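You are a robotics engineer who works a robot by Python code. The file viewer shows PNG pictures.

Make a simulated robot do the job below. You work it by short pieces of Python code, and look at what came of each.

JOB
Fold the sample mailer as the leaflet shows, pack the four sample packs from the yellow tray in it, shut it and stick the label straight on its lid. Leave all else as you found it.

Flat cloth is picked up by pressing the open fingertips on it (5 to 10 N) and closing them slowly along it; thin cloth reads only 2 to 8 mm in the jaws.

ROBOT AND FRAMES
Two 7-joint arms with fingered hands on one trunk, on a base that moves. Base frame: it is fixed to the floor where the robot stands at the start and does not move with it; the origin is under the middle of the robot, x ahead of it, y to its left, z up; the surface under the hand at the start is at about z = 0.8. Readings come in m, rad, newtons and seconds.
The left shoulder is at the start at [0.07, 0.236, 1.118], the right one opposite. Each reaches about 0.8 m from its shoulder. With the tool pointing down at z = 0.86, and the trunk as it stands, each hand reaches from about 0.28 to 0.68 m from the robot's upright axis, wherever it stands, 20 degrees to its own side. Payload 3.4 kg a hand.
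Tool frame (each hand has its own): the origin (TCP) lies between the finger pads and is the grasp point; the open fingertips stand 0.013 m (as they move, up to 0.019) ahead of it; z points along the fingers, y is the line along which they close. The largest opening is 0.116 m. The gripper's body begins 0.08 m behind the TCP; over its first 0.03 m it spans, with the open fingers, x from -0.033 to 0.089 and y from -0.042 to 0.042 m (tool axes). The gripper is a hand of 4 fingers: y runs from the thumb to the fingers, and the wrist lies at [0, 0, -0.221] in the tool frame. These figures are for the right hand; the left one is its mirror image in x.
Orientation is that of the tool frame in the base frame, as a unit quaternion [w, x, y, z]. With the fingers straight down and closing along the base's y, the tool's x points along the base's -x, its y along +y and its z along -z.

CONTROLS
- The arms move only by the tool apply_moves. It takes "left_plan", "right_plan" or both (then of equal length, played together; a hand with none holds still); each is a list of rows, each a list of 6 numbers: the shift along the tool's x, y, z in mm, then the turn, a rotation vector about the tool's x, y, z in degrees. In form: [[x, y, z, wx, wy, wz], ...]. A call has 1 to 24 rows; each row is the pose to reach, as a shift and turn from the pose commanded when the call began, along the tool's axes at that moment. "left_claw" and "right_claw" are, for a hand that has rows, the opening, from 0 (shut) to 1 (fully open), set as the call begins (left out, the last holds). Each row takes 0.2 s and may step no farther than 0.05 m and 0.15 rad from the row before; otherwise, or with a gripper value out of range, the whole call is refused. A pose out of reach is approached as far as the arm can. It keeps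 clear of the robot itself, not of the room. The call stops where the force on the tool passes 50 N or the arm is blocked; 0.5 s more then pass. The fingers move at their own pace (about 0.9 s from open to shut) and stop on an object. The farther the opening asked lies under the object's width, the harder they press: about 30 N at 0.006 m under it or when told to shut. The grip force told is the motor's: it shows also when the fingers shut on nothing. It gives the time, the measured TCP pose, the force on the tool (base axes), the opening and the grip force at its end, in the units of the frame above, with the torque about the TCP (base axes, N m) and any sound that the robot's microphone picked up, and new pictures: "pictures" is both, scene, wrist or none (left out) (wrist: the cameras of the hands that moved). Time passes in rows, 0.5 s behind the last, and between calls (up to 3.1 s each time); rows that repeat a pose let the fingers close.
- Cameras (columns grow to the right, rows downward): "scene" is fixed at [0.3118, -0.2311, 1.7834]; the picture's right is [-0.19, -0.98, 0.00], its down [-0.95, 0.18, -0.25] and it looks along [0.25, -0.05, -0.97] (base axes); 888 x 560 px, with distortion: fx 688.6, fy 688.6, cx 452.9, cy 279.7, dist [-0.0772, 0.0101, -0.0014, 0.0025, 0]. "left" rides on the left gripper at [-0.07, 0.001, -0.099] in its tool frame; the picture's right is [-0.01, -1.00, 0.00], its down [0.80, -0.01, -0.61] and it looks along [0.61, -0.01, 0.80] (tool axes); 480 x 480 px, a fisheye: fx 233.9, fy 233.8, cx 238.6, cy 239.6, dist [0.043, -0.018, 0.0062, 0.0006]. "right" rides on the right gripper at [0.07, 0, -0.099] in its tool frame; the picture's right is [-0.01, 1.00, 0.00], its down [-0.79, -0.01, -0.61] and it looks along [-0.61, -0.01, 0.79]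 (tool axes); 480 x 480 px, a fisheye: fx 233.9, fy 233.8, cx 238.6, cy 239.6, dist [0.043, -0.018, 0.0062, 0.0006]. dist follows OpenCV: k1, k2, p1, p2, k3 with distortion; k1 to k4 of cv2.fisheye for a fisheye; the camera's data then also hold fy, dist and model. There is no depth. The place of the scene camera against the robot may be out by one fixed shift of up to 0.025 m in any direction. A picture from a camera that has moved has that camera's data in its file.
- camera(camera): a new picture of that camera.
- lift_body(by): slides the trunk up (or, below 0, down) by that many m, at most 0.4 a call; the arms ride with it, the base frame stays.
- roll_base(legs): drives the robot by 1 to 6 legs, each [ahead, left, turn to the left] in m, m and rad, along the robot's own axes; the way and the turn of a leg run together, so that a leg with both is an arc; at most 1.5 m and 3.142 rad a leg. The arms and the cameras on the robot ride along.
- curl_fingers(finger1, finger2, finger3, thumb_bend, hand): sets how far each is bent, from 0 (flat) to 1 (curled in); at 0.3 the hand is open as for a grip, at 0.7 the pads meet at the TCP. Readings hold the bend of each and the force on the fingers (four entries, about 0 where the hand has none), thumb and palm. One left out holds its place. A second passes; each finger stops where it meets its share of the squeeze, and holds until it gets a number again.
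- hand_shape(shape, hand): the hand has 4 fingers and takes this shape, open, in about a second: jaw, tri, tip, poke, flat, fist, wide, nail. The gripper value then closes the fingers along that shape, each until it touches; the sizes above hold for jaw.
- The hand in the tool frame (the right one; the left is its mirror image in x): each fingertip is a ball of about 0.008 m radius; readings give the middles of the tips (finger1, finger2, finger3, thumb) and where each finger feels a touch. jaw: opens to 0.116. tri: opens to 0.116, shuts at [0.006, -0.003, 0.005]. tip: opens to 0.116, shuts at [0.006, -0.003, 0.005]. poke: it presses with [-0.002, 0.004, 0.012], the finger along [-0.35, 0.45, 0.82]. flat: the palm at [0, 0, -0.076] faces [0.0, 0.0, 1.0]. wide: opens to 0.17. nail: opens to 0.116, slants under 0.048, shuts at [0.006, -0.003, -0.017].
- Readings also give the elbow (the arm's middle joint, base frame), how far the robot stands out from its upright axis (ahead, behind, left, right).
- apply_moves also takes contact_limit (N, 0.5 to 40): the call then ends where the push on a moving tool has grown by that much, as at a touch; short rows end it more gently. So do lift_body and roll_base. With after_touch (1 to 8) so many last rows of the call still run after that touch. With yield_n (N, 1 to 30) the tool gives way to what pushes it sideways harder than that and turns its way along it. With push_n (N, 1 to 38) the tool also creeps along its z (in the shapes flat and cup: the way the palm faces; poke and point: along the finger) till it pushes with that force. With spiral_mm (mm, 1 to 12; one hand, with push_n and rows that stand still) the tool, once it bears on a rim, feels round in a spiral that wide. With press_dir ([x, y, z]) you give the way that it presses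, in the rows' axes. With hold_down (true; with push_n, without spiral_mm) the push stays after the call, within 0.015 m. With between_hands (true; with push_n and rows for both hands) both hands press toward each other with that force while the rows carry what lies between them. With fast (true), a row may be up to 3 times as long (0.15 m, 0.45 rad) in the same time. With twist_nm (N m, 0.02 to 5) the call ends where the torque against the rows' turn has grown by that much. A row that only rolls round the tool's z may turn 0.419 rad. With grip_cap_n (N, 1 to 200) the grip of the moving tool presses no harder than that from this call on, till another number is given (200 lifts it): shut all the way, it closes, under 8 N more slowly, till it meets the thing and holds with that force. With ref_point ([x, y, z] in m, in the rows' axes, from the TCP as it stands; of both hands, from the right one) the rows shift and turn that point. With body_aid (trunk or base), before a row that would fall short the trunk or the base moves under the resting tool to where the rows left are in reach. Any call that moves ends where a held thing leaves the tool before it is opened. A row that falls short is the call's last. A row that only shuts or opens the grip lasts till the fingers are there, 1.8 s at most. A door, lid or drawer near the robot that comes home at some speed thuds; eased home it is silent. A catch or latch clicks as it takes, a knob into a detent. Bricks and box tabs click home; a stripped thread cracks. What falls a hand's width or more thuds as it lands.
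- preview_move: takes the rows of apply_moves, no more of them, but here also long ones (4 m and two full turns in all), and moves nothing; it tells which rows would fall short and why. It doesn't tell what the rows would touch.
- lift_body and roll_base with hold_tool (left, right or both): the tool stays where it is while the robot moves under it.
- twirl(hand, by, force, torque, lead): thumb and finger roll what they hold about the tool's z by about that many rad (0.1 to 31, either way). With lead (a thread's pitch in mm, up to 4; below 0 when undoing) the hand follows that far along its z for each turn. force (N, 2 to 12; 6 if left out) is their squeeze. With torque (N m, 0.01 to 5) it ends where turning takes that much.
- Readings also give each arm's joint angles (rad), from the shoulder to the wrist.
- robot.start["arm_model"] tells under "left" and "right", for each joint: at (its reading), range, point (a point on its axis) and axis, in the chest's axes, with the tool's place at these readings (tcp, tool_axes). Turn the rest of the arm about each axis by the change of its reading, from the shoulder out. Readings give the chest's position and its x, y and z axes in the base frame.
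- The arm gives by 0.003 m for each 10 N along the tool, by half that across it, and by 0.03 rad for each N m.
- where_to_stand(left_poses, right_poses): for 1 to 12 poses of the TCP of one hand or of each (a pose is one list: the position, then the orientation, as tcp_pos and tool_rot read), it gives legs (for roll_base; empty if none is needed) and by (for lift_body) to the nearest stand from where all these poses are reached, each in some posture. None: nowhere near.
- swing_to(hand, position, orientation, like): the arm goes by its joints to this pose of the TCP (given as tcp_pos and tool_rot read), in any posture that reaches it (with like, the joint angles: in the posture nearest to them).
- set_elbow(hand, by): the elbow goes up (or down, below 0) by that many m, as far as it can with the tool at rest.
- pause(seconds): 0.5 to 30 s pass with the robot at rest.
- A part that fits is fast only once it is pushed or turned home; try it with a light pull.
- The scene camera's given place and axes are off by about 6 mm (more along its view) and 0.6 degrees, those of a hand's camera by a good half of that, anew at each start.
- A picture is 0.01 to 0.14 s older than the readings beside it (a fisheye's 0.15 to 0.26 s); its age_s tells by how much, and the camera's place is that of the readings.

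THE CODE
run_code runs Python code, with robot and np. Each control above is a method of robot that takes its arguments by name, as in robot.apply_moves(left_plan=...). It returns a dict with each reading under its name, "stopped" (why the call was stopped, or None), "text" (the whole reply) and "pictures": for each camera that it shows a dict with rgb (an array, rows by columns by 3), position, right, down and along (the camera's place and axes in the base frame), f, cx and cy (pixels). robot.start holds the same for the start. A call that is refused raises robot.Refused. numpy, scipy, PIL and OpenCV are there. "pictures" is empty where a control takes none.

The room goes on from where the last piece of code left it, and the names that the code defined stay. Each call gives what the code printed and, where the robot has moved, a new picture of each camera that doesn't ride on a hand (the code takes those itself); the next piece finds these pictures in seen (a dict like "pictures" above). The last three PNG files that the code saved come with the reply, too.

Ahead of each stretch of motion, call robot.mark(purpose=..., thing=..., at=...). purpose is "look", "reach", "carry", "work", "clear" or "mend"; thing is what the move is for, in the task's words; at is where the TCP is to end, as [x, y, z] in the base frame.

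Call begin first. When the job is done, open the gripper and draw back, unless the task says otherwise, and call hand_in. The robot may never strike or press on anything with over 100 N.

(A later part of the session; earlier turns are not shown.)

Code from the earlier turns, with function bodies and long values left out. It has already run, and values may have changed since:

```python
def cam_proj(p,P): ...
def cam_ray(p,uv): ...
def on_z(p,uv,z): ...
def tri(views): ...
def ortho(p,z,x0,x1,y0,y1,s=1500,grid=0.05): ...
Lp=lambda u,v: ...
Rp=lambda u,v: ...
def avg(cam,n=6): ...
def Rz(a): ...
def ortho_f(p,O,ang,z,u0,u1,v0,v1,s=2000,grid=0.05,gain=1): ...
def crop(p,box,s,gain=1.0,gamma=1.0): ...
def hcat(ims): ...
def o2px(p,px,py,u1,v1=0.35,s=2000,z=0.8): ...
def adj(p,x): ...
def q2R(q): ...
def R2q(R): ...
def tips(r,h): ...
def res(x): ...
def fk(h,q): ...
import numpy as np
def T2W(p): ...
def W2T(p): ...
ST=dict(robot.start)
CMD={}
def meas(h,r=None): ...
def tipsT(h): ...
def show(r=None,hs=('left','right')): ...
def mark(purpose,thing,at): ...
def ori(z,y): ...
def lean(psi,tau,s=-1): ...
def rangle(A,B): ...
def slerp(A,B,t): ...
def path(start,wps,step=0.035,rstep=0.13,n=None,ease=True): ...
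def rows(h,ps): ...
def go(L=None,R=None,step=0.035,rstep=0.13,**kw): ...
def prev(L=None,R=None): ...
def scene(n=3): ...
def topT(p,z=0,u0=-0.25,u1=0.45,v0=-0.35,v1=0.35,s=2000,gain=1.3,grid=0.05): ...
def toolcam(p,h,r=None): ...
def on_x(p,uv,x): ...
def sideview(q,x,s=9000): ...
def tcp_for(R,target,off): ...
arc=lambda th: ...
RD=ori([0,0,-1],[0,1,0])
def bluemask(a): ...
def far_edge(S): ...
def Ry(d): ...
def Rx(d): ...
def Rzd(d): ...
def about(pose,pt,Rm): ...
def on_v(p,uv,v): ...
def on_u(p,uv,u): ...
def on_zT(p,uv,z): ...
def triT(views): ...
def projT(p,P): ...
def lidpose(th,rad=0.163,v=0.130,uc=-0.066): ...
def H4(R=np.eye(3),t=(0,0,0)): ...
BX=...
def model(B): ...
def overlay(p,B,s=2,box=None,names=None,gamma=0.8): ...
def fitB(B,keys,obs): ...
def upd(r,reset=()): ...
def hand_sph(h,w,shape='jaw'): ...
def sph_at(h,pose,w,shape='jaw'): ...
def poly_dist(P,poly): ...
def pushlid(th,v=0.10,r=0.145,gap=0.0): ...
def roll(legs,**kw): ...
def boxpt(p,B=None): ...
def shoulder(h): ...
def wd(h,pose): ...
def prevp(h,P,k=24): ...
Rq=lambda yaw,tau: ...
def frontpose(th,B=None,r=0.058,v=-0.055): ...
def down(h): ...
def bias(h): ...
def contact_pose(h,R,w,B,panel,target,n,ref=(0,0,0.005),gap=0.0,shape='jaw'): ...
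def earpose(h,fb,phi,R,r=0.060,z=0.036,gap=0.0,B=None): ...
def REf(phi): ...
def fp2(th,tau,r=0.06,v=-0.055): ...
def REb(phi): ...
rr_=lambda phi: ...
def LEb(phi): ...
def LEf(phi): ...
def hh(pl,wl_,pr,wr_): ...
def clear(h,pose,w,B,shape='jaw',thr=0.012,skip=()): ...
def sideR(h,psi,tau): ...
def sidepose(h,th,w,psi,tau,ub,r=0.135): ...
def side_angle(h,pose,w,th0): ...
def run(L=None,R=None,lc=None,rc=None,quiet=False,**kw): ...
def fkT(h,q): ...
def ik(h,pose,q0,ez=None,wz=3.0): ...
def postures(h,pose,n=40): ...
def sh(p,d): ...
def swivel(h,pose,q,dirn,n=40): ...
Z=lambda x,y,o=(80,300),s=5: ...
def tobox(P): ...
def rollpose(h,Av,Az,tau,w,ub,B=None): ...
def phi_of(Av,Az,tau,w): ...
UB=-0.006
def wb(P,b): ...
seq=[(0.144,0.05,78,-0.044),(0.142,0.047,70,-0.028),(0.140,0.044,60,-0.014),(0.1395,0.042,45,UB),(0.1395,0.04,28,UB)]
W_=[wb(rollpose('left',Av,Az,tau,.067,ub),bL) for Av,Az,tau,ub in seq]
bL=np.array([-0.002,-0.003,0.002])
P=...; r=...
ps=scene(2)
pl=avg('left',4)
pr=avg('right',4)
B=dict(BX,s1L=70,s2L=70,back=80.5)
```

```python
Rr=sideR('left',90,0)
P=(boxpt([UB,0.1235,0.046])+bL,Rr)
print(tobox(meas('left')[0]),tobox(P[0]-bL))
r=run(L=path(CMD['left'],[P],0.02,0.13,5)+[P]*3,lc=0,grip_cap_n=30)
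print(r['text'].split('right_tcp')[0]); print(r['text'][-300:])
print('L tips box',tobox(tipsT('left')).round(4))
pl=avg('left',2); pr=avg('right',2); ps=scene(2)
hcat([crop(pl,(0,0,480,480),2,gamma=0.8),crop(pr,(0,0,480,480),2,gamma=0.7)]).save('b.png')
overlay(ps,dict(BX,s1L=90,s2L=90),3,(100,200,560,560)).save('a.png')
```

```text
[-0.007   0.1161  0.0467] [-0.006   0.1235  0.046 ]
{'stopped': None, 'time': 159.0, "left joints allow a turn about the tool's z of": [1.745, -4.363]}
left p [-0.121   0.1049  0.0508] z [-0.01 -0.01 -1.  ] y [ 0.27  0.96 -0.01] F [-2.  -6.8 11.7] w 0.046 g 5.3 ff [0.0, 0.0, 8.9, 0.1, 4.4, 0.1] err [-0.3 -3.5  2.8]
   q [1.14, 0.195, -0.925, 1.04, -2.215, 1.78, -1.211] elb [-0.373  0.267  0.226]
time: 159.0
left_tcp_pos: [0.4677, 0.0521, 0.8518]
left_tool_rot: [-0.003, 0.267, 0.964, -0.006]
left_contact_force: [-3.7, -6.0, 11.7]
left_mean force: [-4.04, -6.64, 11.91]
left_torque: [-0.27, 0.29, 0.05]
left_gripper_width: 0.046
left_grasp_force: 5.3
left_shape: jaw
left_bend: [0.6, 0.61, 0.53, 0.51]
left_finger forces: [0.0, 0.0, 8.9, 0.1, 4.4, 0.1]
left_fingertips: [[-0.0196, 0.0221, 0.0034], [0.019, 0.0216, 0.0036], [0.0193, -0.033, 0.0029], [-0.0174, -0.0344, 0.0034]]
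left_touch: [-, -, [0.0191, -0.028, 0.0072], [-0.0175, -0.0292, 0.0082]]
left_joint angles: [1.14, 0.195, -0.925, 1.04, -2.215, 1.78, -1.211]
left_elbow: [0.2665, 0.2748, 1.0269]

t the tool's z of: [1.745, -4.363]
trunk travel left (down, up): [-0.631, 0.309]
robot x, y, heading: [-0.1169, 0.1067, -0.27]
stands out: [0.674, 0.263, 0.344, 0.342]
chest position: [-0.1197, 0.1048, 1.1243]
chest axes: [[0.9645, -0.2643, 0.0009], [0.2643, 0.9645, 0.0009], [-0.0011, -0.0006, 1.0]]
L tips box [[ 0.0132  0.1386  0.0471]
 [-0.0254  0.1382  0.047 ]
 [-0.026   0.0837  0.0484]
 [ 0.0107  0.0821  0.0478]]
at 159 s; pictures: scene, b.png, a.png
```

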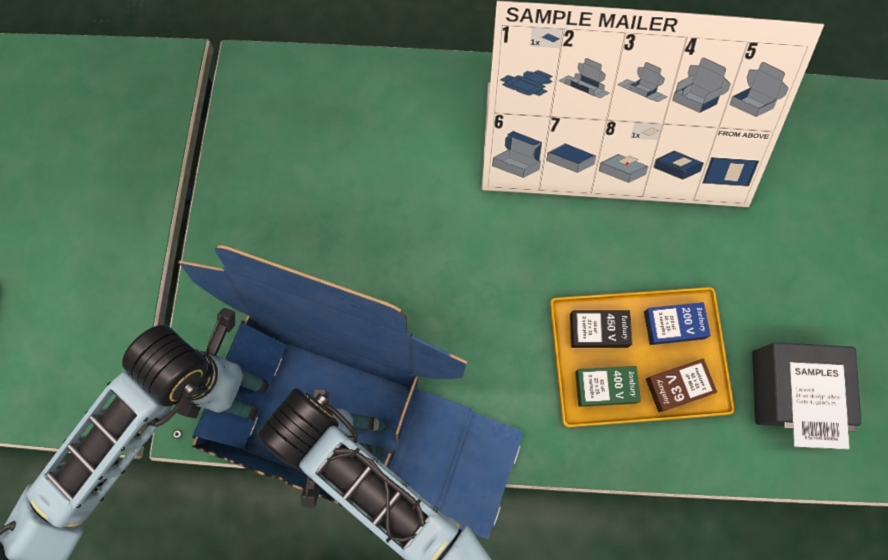

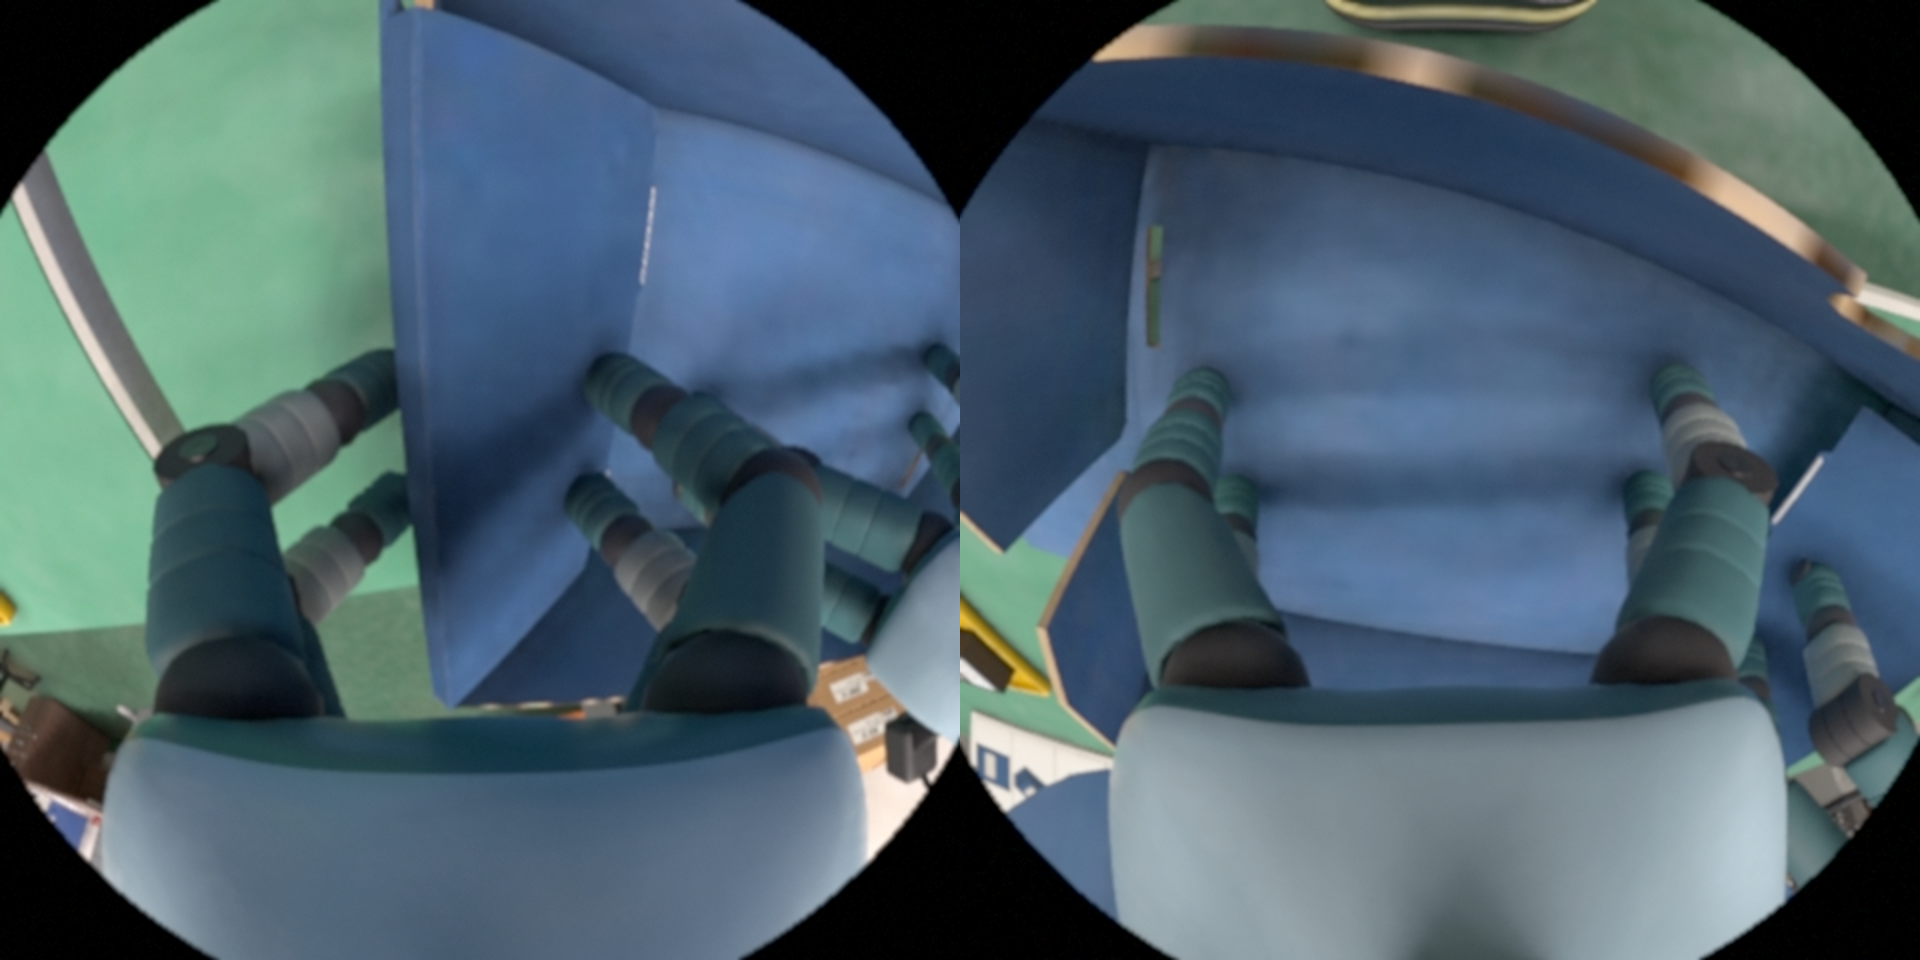

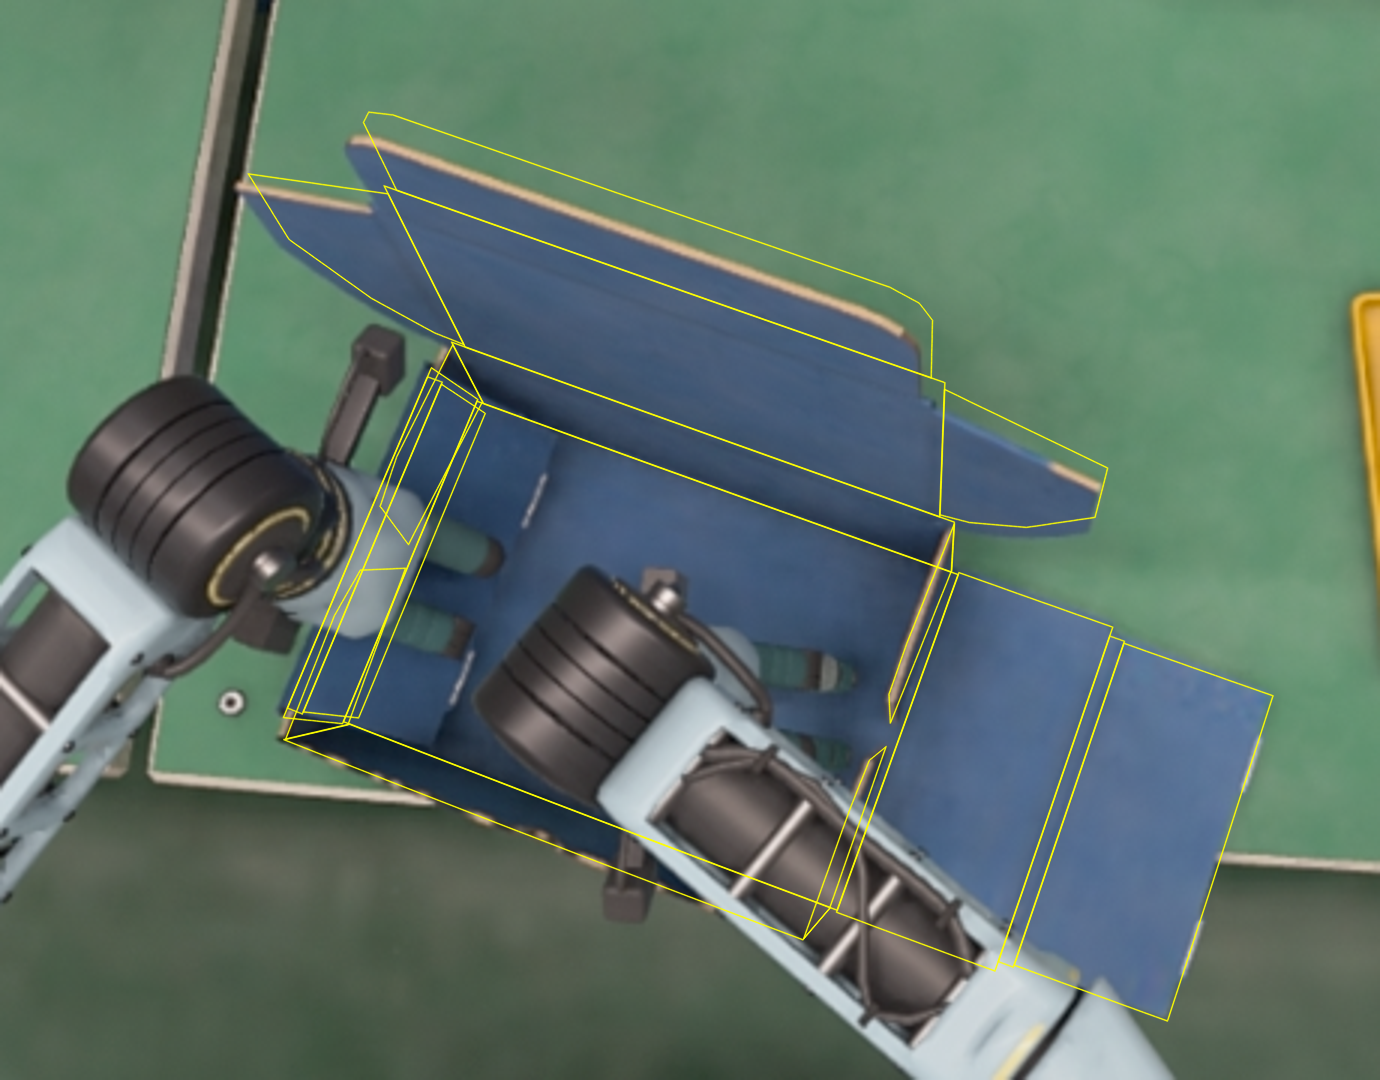

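```python
pl=avg('left',8); pr=avg('right',8); ps=scene(8)
hcat([crop(pl,(150,0,350,120),5,gamma=0.7),crop(pl,(190,270,330,370),6,gamma=0.6)]).save('a.png')
crop(pr,(360,120,480,420),4,gamma=0.55).save('b.png')
crop(ps,(180,300,320,480),6,gamma=0.7).save('c.png')
```

```text
at 159 s; pictures: a.png, b.png, c.png
```

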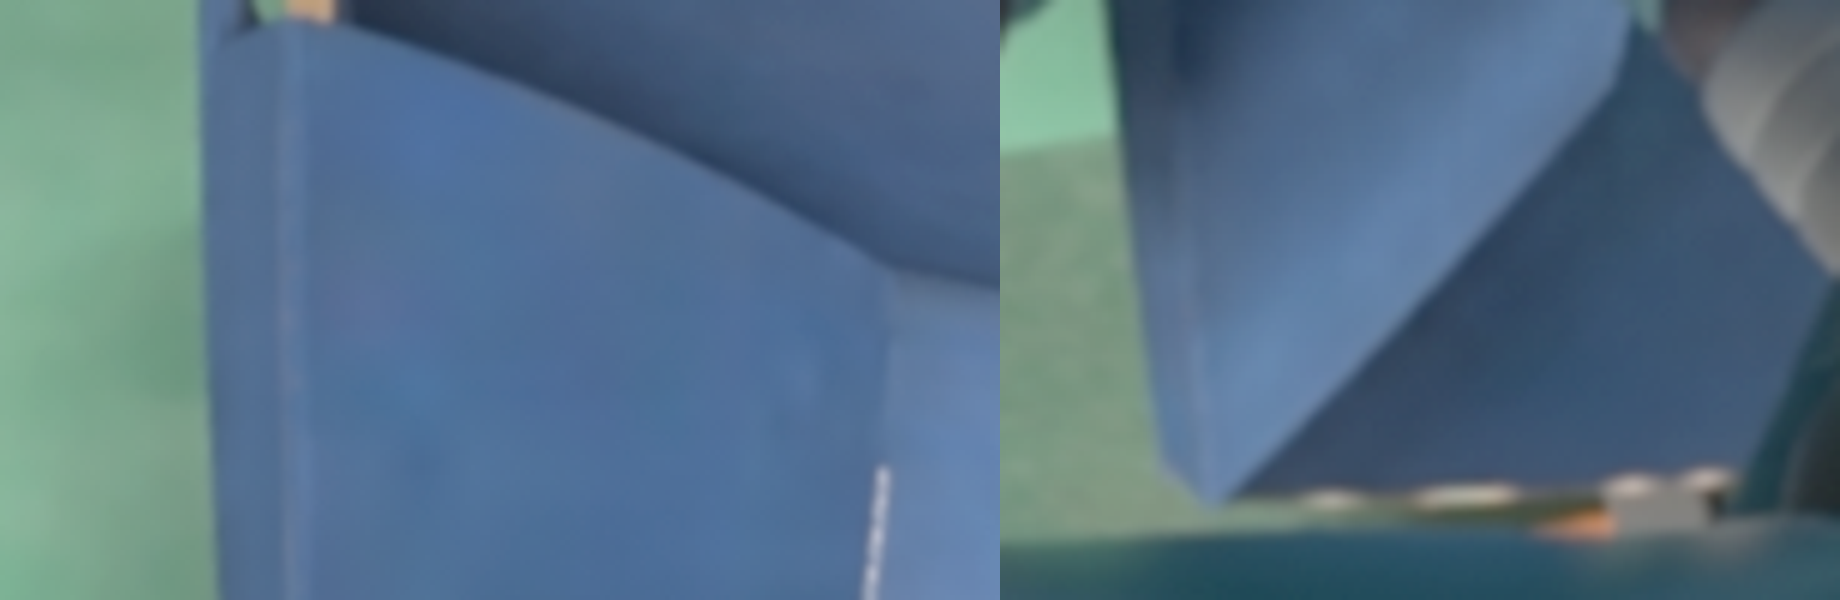

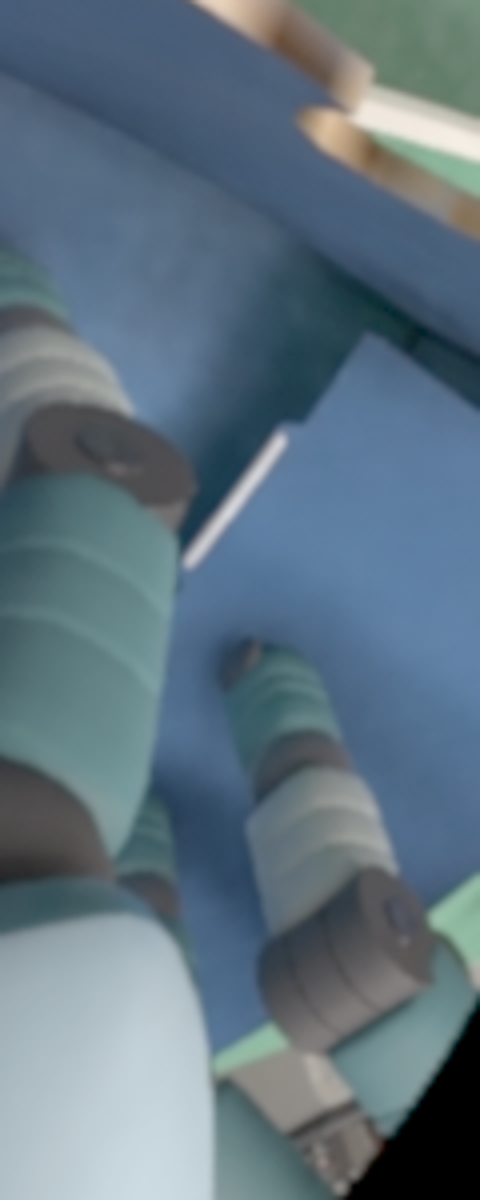

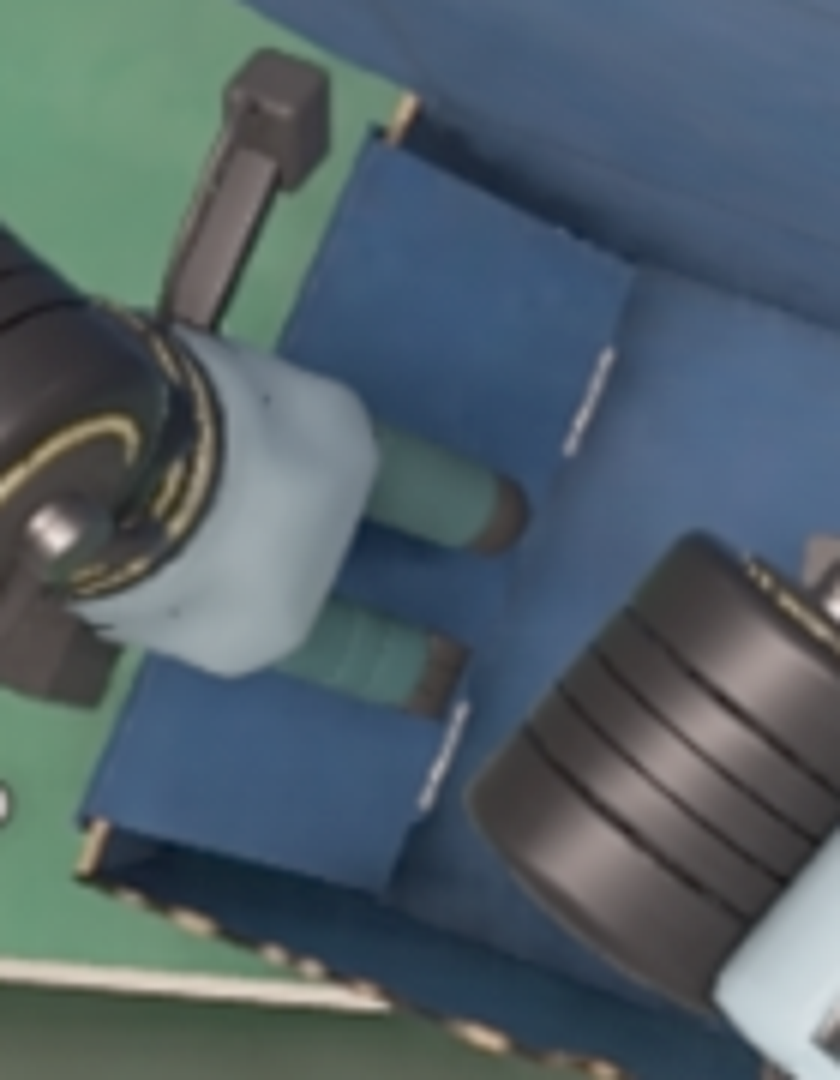

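```python
r=robot.curl_fingers(finger1=0.7,finger2=0.7,finger3=0.75,thumb_bend=0.75,hand='left'); upd(r); show(r,('left',))
print(ST['left_bend'],ST['left_fingertips'],ST.get('left_touch'))
print('L tips box',tobox(tipsT('left')).round(4))
pl=avg('left',2); pr=avg('right',2); ps=scene(2)
hcat([crop(pl,(0,0,480,480),2,gamma=0.8),crop(pr,(0,0,480,480),2,gamma=0.7)]).save('b.png')
overlay(ps,dict(BX,s1L=90,s2L=90),3,(100,200,560,560)).save('a.png')
```

```text
{'stopped': None, 'time': 160.2}
left p [-0.1204  0.1059  0.0529] z [-0.   -0.01 -1.  ] y [ 0.28  0.96 -0.01] F [-0.8 -5.9 18.1] w 0.0363 g 15.1 ff [4.6, 4.6, 8.9, 0.1, 11.9, 0.0] err [ 0.3 -2.5  4.9]
   q [1.143, 0.195, -0.923, 1.042, -2.213, 1.782, -1.215] elb [-0.374  0.27   0.225]
[0.61, 0.61, 0.53, 0.58] [[-0.0189, 0.0192, 0.0095], [0.0193, 0.0197, 0.0086], [0.0187, -0.0322, 0.007], [-0.0179, -0.0311, 0.0065]] [[-0.0193, 0.0134, 0.0089], [0.0185, 0.0139, 0.0089], [0.0187, -0.0266, 0.0097], [-0.0175, -0.0276, 0.0093]]
L tips box [[ 0.013   0.1367  0.0432]
 [-0.0252  0.1376  0.0441]
 [-0.0252  0.0857  0.0463]
 [ 0.0114  0.0864  0.0467]]
at 160 s; pictures: scene, b.png, a.png
```

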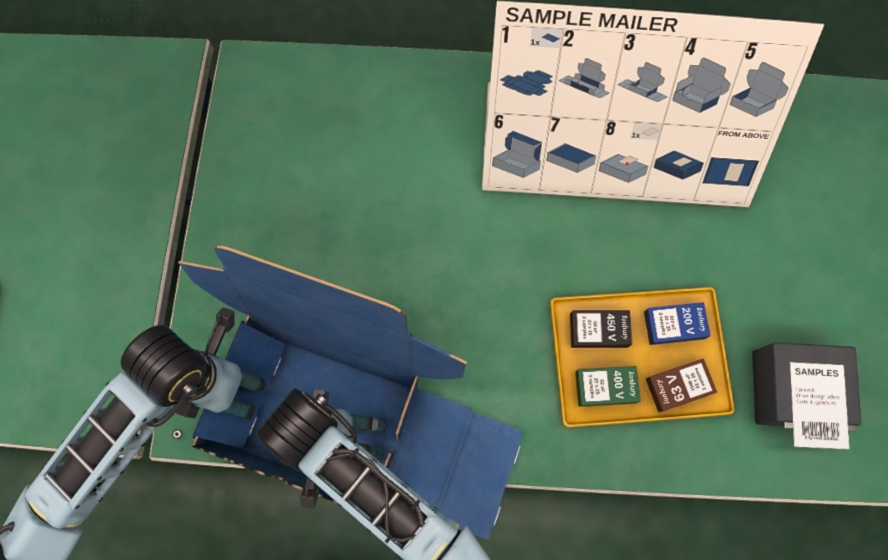

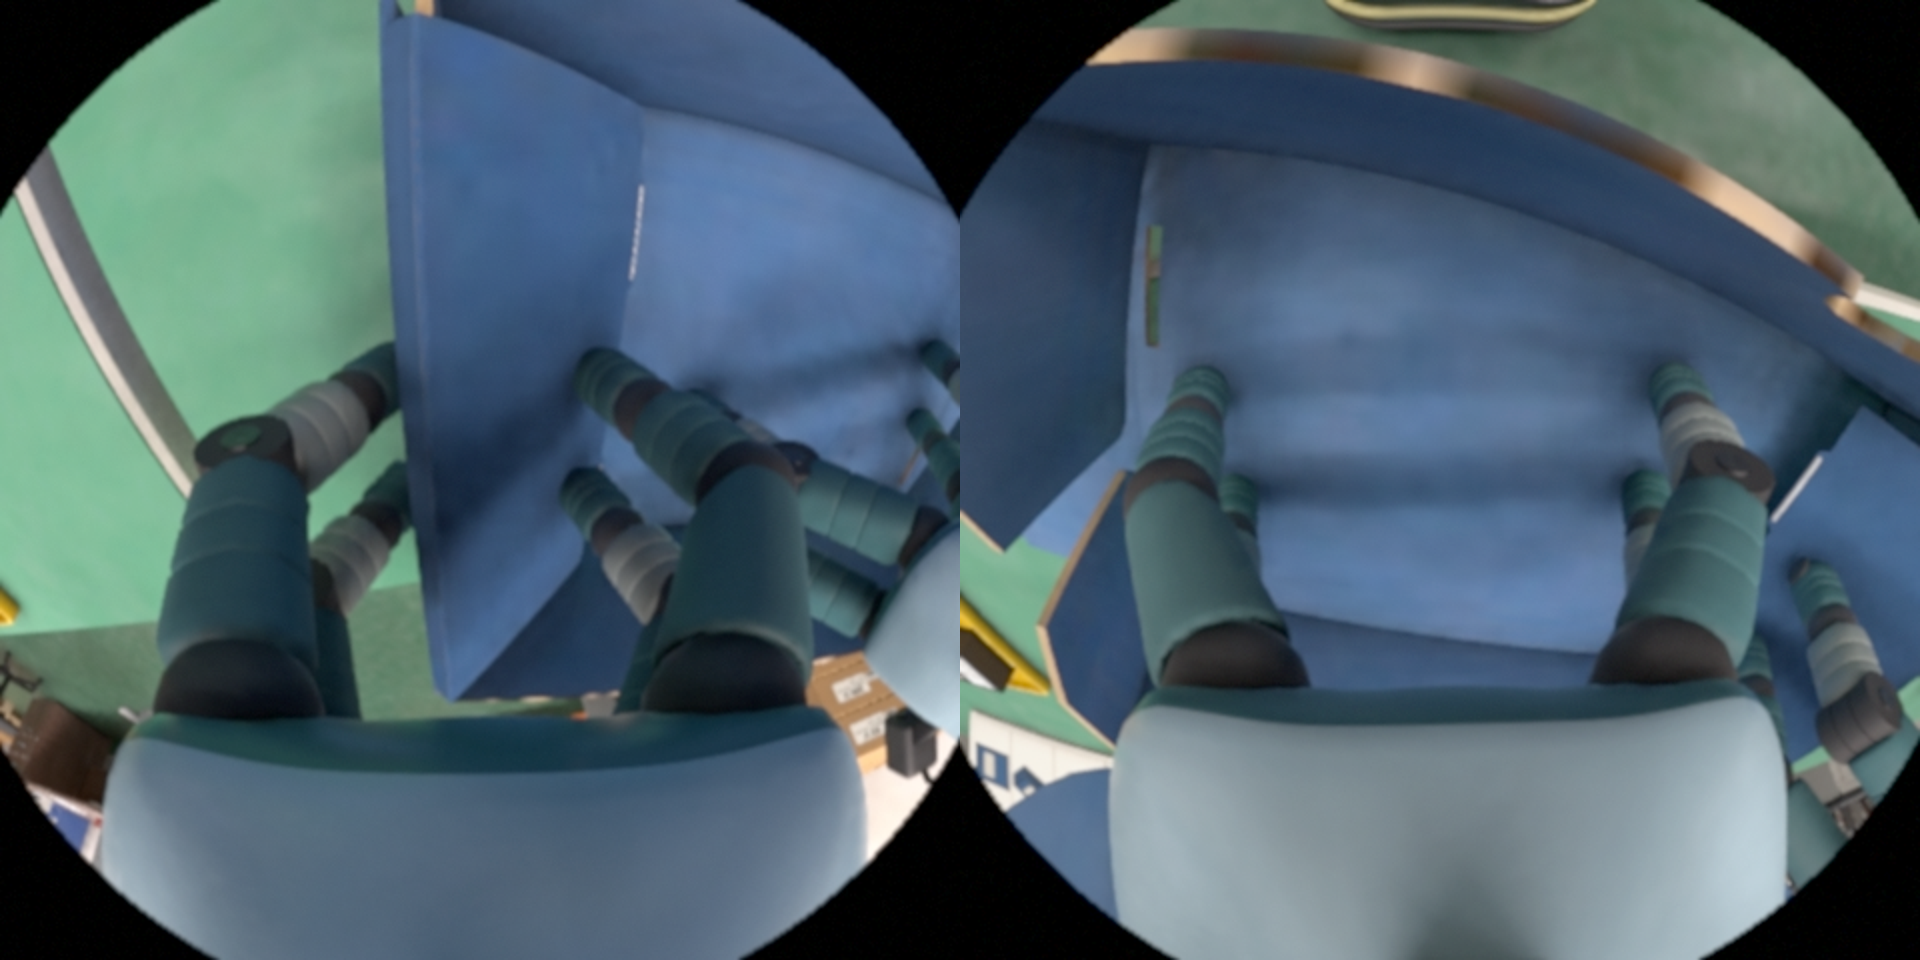

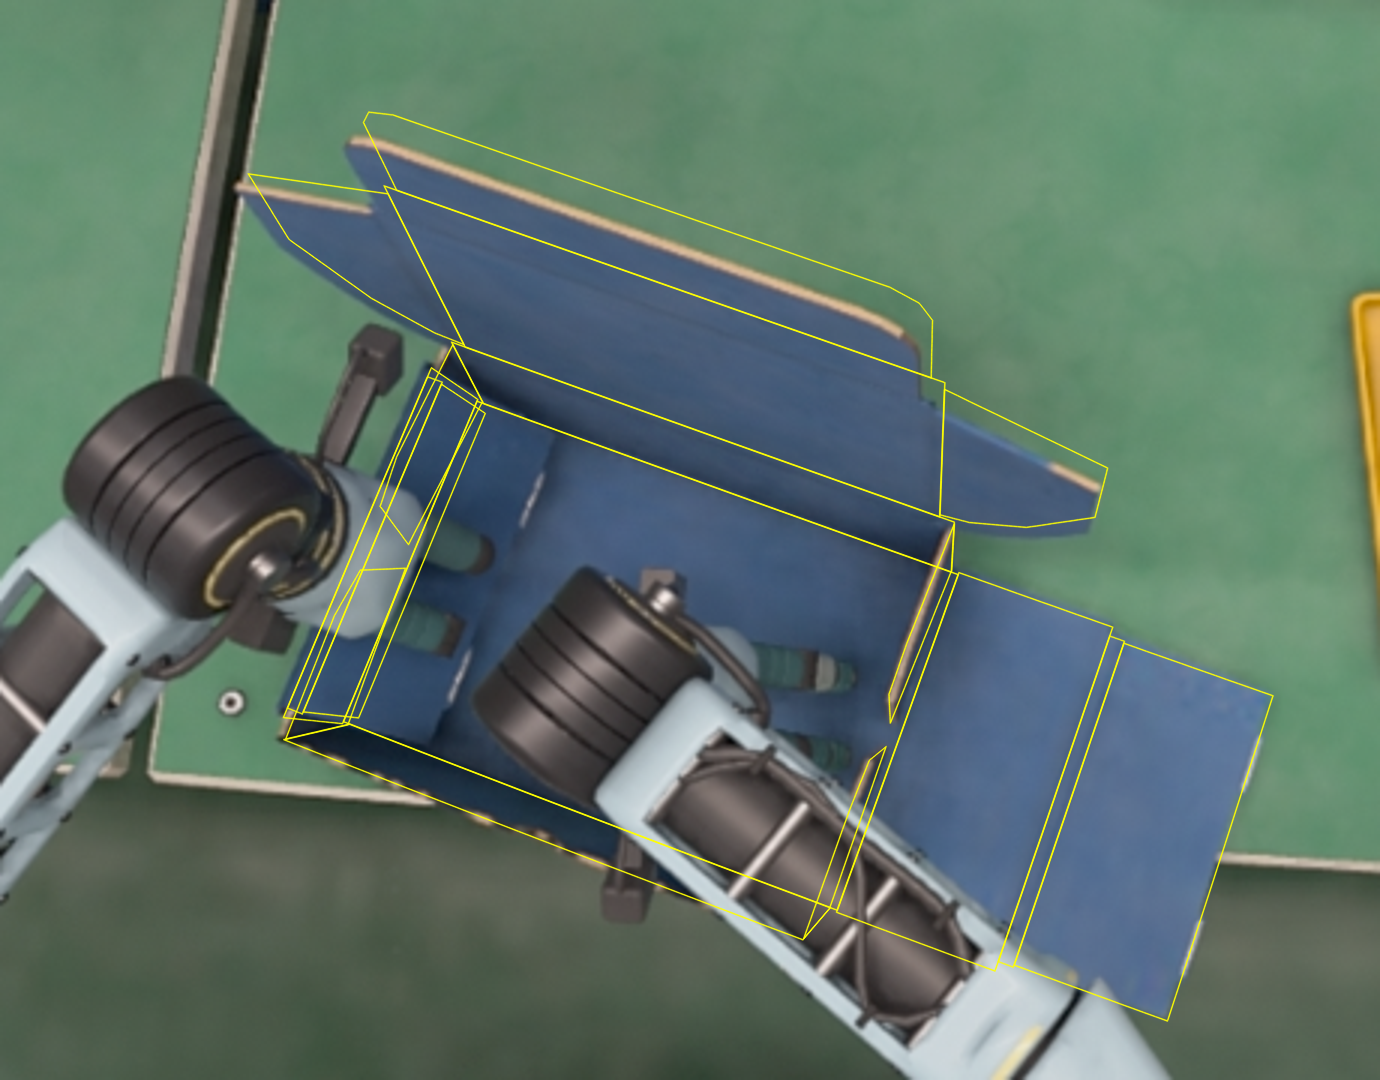

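```python
BX.update(back=80.5)
Rb=Rzd(BX['a'])@RD
PLrel=(boxpt([UB,0.1065,0.060])+np.array([-0.001,-0.0015,0.002]),sideR('left',90,0))
p0=CMD['right'][0]
top=boxpt([0.003,-0.1245,0.108])
wR=[(p0+[0,0.002,0.05],slerp(RD,Rb,0.3)),(np.array([-0.176,-0.065,0.104]),slerp(RD,Rb,0.7)),(top,Rb)]
PR=path(CMD['right'],wR,0.025,0.1); print(len(PR))
B=dict(BX,s1L=48,s2L=85)
for i,P in enumerate(PR):
    w=0.116 if i<3 else 0.08
    print(i,clear('right',P,w,B,thr=0.012),hh(PLrel,0.049,P,w))
prevp('right',PR)
for z in(0.08,0.05,0.035): print(clear('right',(boxpt([0.003,-0.1245,z]),Rb),0.03,dict(B,back=90,front=90),thr=0.03))
```

```text
8
0 {'base': (12, 10)} 0.02
1 {} 0.01
2 {'efR': (8, 10)} 0.014
3 {} 0.034
4 {} 0.053
5 {} 0.075
6 {} 0.098
7 {} 0.108
every row is in reach
{'lid': (26, 42), 'tuck': (28, 46), 'dR': (25, 42), 'ebR': (13, 20), 'efR': (15, 10)}
{'lid': (26, 42), 'tuck': (28, 46), 'dR': (25, 42), 'ebR': (13, 20), 'efR': (14, 0)}
{'base': (20, 0), 'lid': (26, 42), 'tuck': (28, 46), 'dR': (25, 42), 'ebR': (13, 20), 'efR': (14, 0), 'sR': (20, 10), 'table': (22, 0)}
at 160 s; pictures: scene
```

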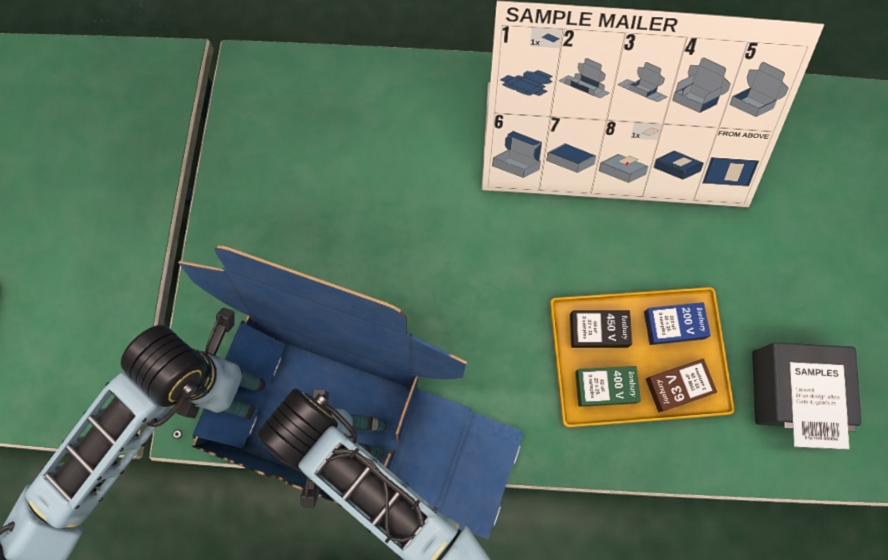

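```python
mark('mend','mailer front and back walls (stand upright by their ears)',top)
r=run(L=path(CMD['left'],[PLrel],0.02,0.13,3),lc=0.049/0.116,grip_cap_n=30)
print('L tips box',tobox(tipsT('left')).round(4))
wR=[(p0+[0,-0.002,0.05],slerp(RD,Rb,0.3)),(np.array([-0.176,-0.065,0.104]),slerp(RD,Rb,0.7)),(top,Rb)]
r=go(R=wR,step=0.025,rstep=0.1,rc=0.03/0.116)
show(None,('left',))
print('R tips box',tobox(tipsT('right')).round(4))
pl=avg('left',2); pr=avg('right',3); ps=scene(2)
B=dict(BX,s1L=48,s2L=82)
hcat([crop(pl,(0,0,480,480),2,gamma=0.8),overlay(pr,B,2,gamma=0.7)]).save('b.png')
overlay(ps,B,3,(100,200,560,560)).save('a.png')
```

```text
{'stopped': None, 'time': 161.6, "left joints allow a turn about the tool's z of": [1.92, -4.363]}
left p [-0.1221  0.0951  0.0584] z [-0.01  0.   -1.  ] y [0.27 0.96 0.  ] F [ 0.9  3.8 -0.1] w 0.0518 g 6.9 ff [2.1, 2.5, 0.8, 0.0, 0.2, 0.0] err [ 2.1  1.7 -3.6]
   q [1.157, 0.171, -0.934, 1.045, -2.218, 1.803, -1.178] elb [-0.37   0.261  0.231]
L tips box [[ 0.0144  0.136   0.0542]
 [-0.0241  0.1368  0.0548]
 [-0.0247  0.0722  0.0528]
 [ 0.0131  0.0711  0.0544]]
{'stopped': None, 'time': 163.8, "right joints allow a turn about the tool's z of": [3.491, -2.618]}
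right p [-0.1757 -0.1319  0.0979] z [-0.01 -0.   -1.  ] y [ 0.26  0.97 -0.  ] F [-0.1 -0.8 -0.3] w 0.0307 g 0.0 ff [0.0, 0.0, 0.1, 0.0, 0.1, 0.0] err [  1.   -2.  -10.1]
   q [1.304, 0.522, -1.213, 1.492, 1.319, -1.77, -0.408] elb [-0.388 -0.349  0.268]
left p [-0.1226  0.0928  0.0579] z [-0.01  0.   -1.  ] y [ 0.27  0.96 -0.  ] F [-0.6 -0.2  0.4] w 0.0389 g 0.4 ff [0.0, 0.1, 0.4, 0.0, 1.0, 0.0] err [ 1.7 -0.6 -4.1]
   q [1.154, 0.175, -0.934, 1.061, -2.217, 1.808, -1.173] elb [-0.373  0.263  0.228]
R tips box [[-0.0143 -0.1044  0.094 ]
 [ 0.0237 -0.1039  0.0937]
 [ 0.024  -0.1475  0.0932]
 [-0.014  -0.1499  0.0937]]
at 164 s; pictures: scene, b.png, a.png
```

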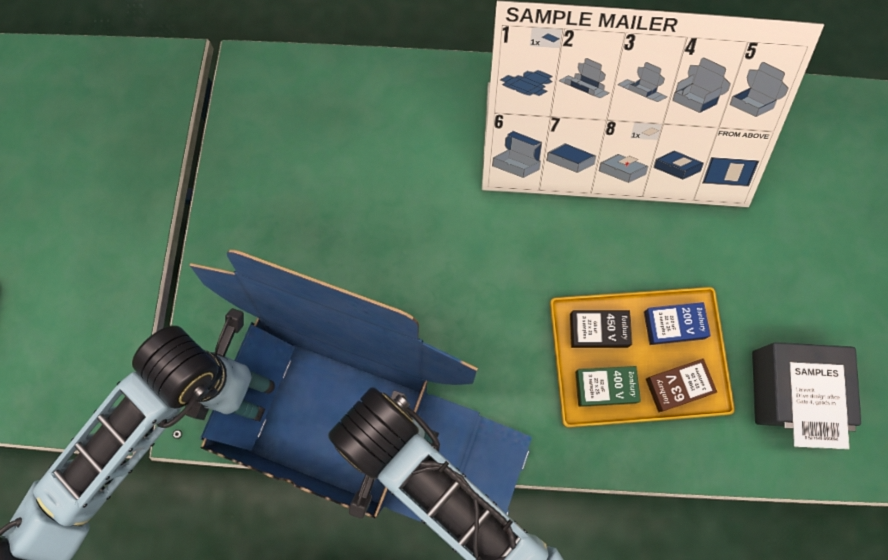

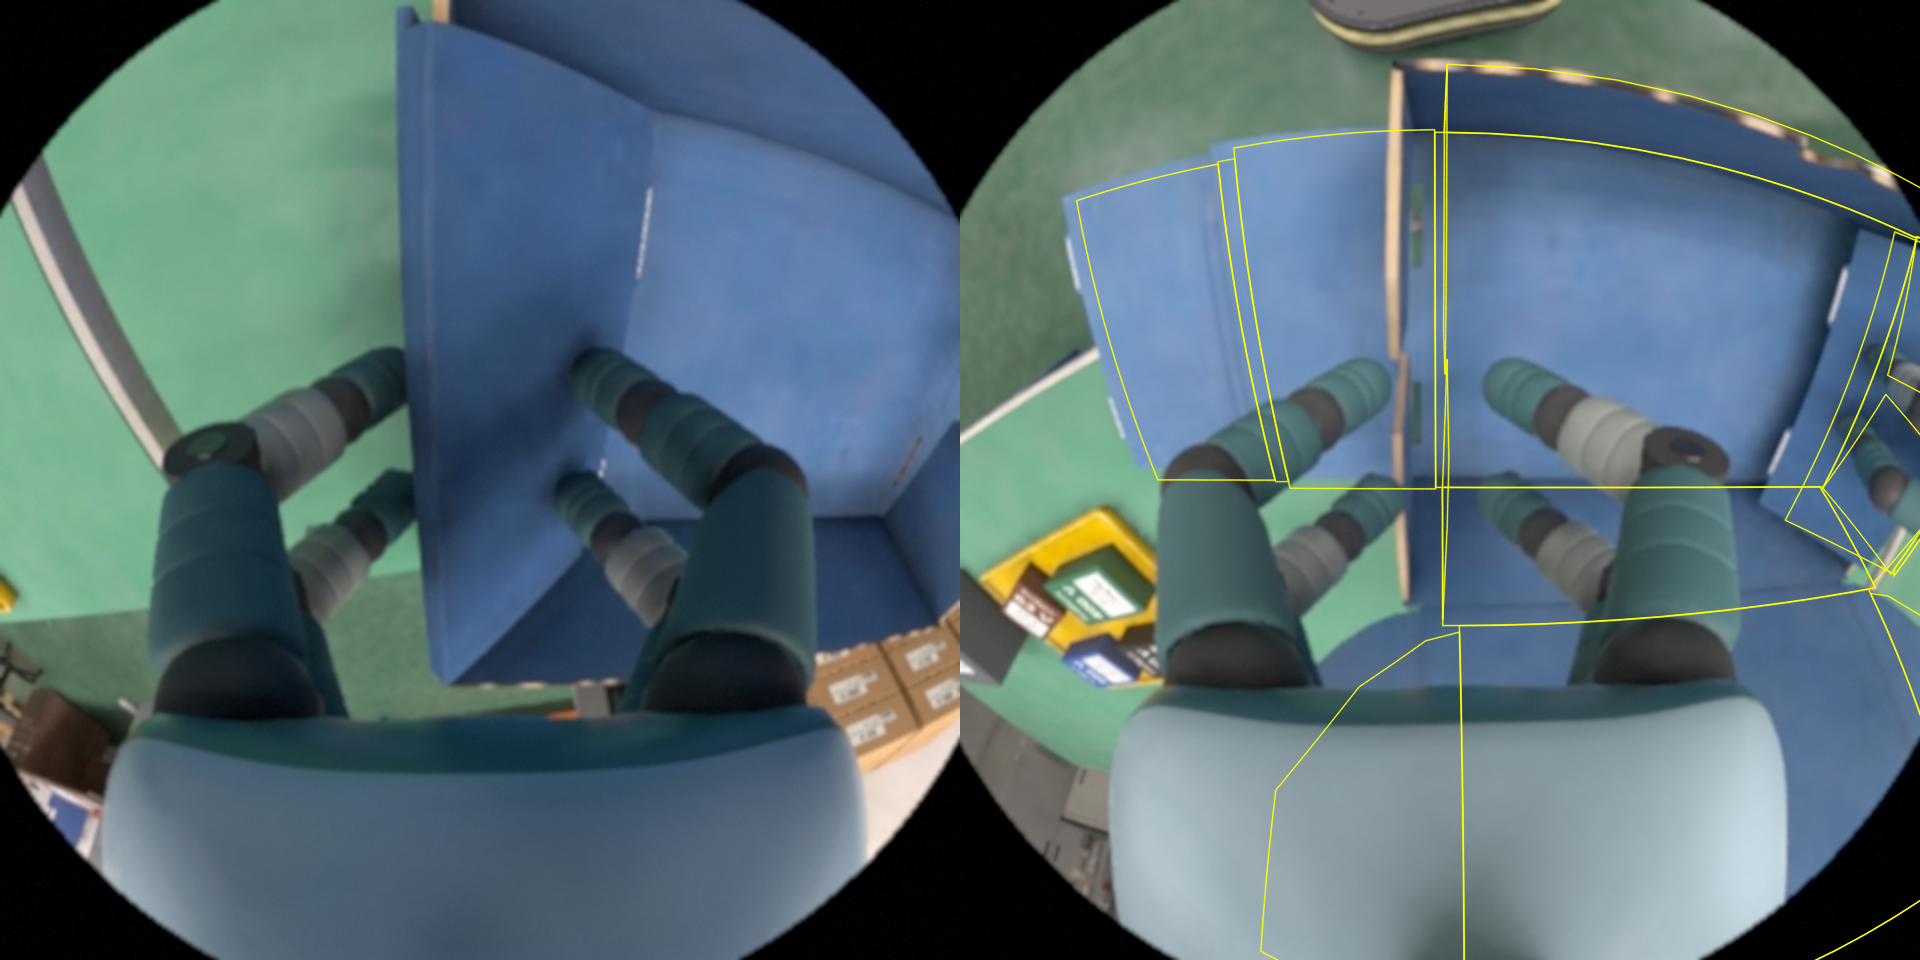

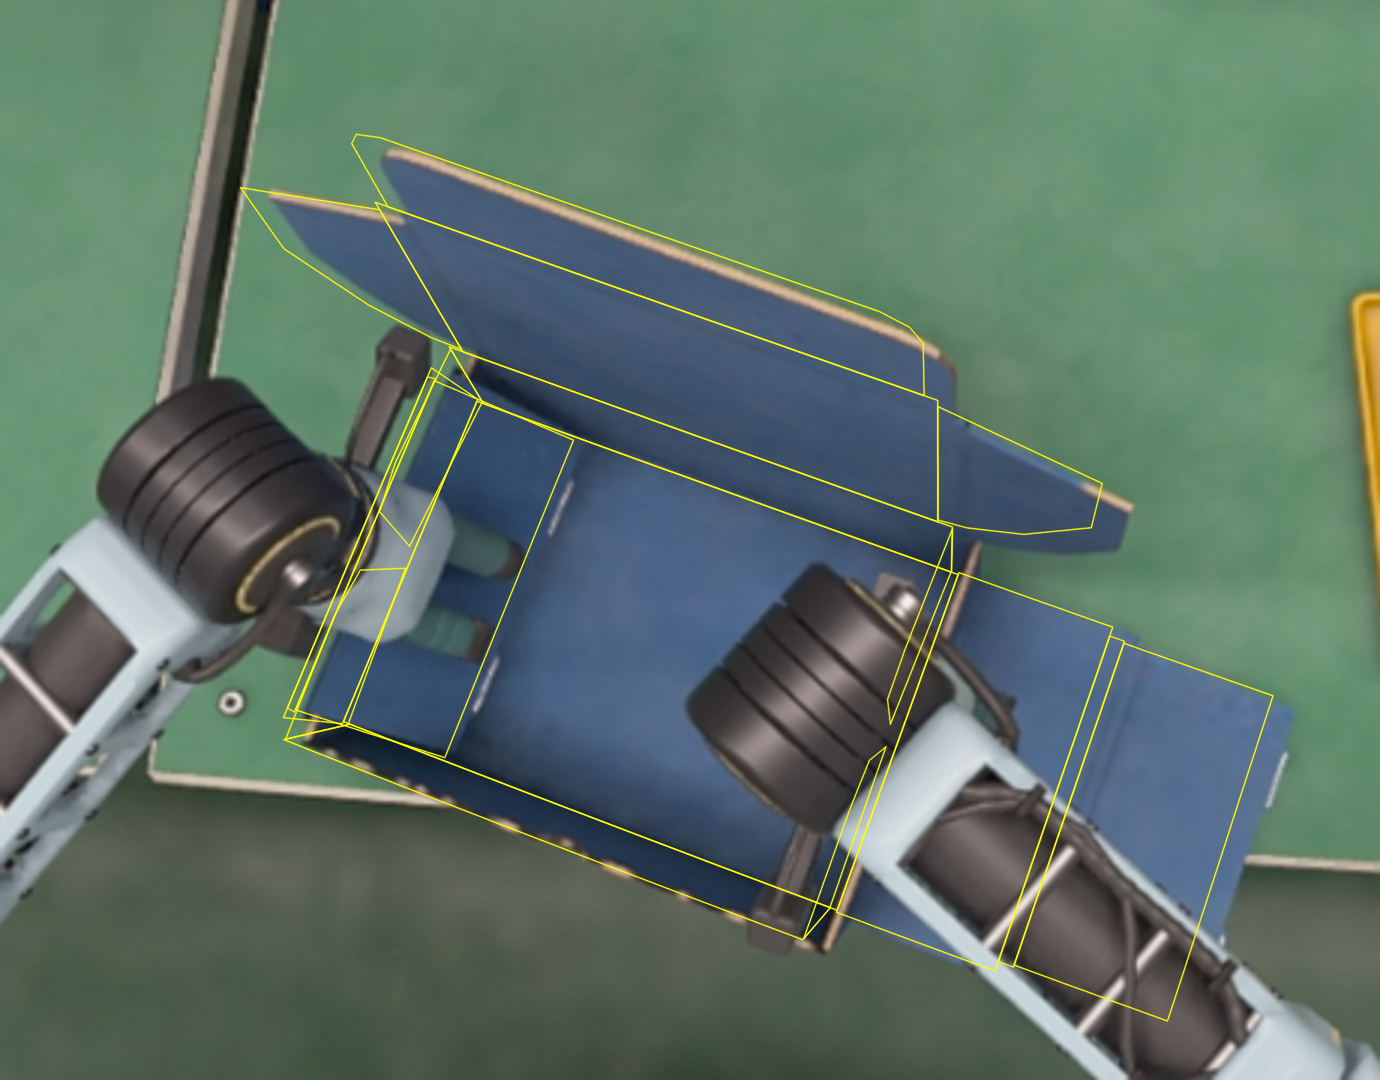

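```python
def S3(x,y,o=(100,200),s=3): return np.array([(x)/s+o[0]-0.5,(y)/s+o[1]-0.5])
m=model(BX); 
print({n:np.round((projT(ps,m[n])+0.5-[100,200])*3).tolist() for n in('s2R','front','back','dL','dR')})
obs=[(ps,'s2R',1,S3(1294,708)),(ps,'front',1,S3(826,949)),(ps,'front',2,S3(309,738)),(ps,'back',1,S3(474,356)),(ps,'back',2,S3(978,544)),(ps,'dL',4,S3(271,193)),(ps,'dR',4,S3(1134,508))]
fitB(BX,['u','v','a','front','back'],obs)
print(tobox(tipsT('right')).round(4),tobox(tipsT('left')).round(4))
B=dict(BX,s1L=48,s2L=89)
hcat([overlay(pl,B,2,names=['sL','s1L','s2L']),overlay(pr,B,2,gamma=0.7)]).save('b.png')
```

```text
{'s2R': [[1124.0, 643.0], [1273.0, 696.0], [1168.0, 1021.0], [1014.0, 965.0]], 'front': [[830.0, 908.0], [803.0, 940.0], [284.0, 740.0], [350.0, 724.0]], 'back': [[483.0, 404.0], [449.0, 347.0], [952.0, 527.0], [951.0, 572.0]], 'dL': [[461.0, 349.0], [432.0, 338.0], [368.0, 305.0], [284.0, 249.0], [241.0, 188.0], [380.0, 210.0]], 'dR': [[938.0, 520.0], [967.0, 528.0], [1024.0, 534.0], [1091.0, 528.0], [1102.0, 483.0], [938.0, 406.0]]}
{'u': np.float64(-0.1489), 'v': np.float64(-0.0207), 'a': np.float64(-16.4483), 'front': np.float64(84.0296), 'back': np.float64(81.1154)} [ 0.8  1.5 -0.1 -0.5 -0.2  0.4  0.7 -0.9  0.1 -0.8 -0.2  1.  -0.9 -0.7]
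[[-0.0133 -0.0927  0.094 ]
 [ 0.0247 -0.0917  0.0937]
 [ 0.0256 -0.1353  0.0932]
 [-0.0124 -0.1382  0.0937]] [[ 0.0115  0.139   0.0522]
 [-0.0262  0.1382  0.0534]
 [-0.0258  0.0863  0.054 ]
 [ 0.0126  0.0872  0.0529]]
at 164 s; pictures: b.png
```

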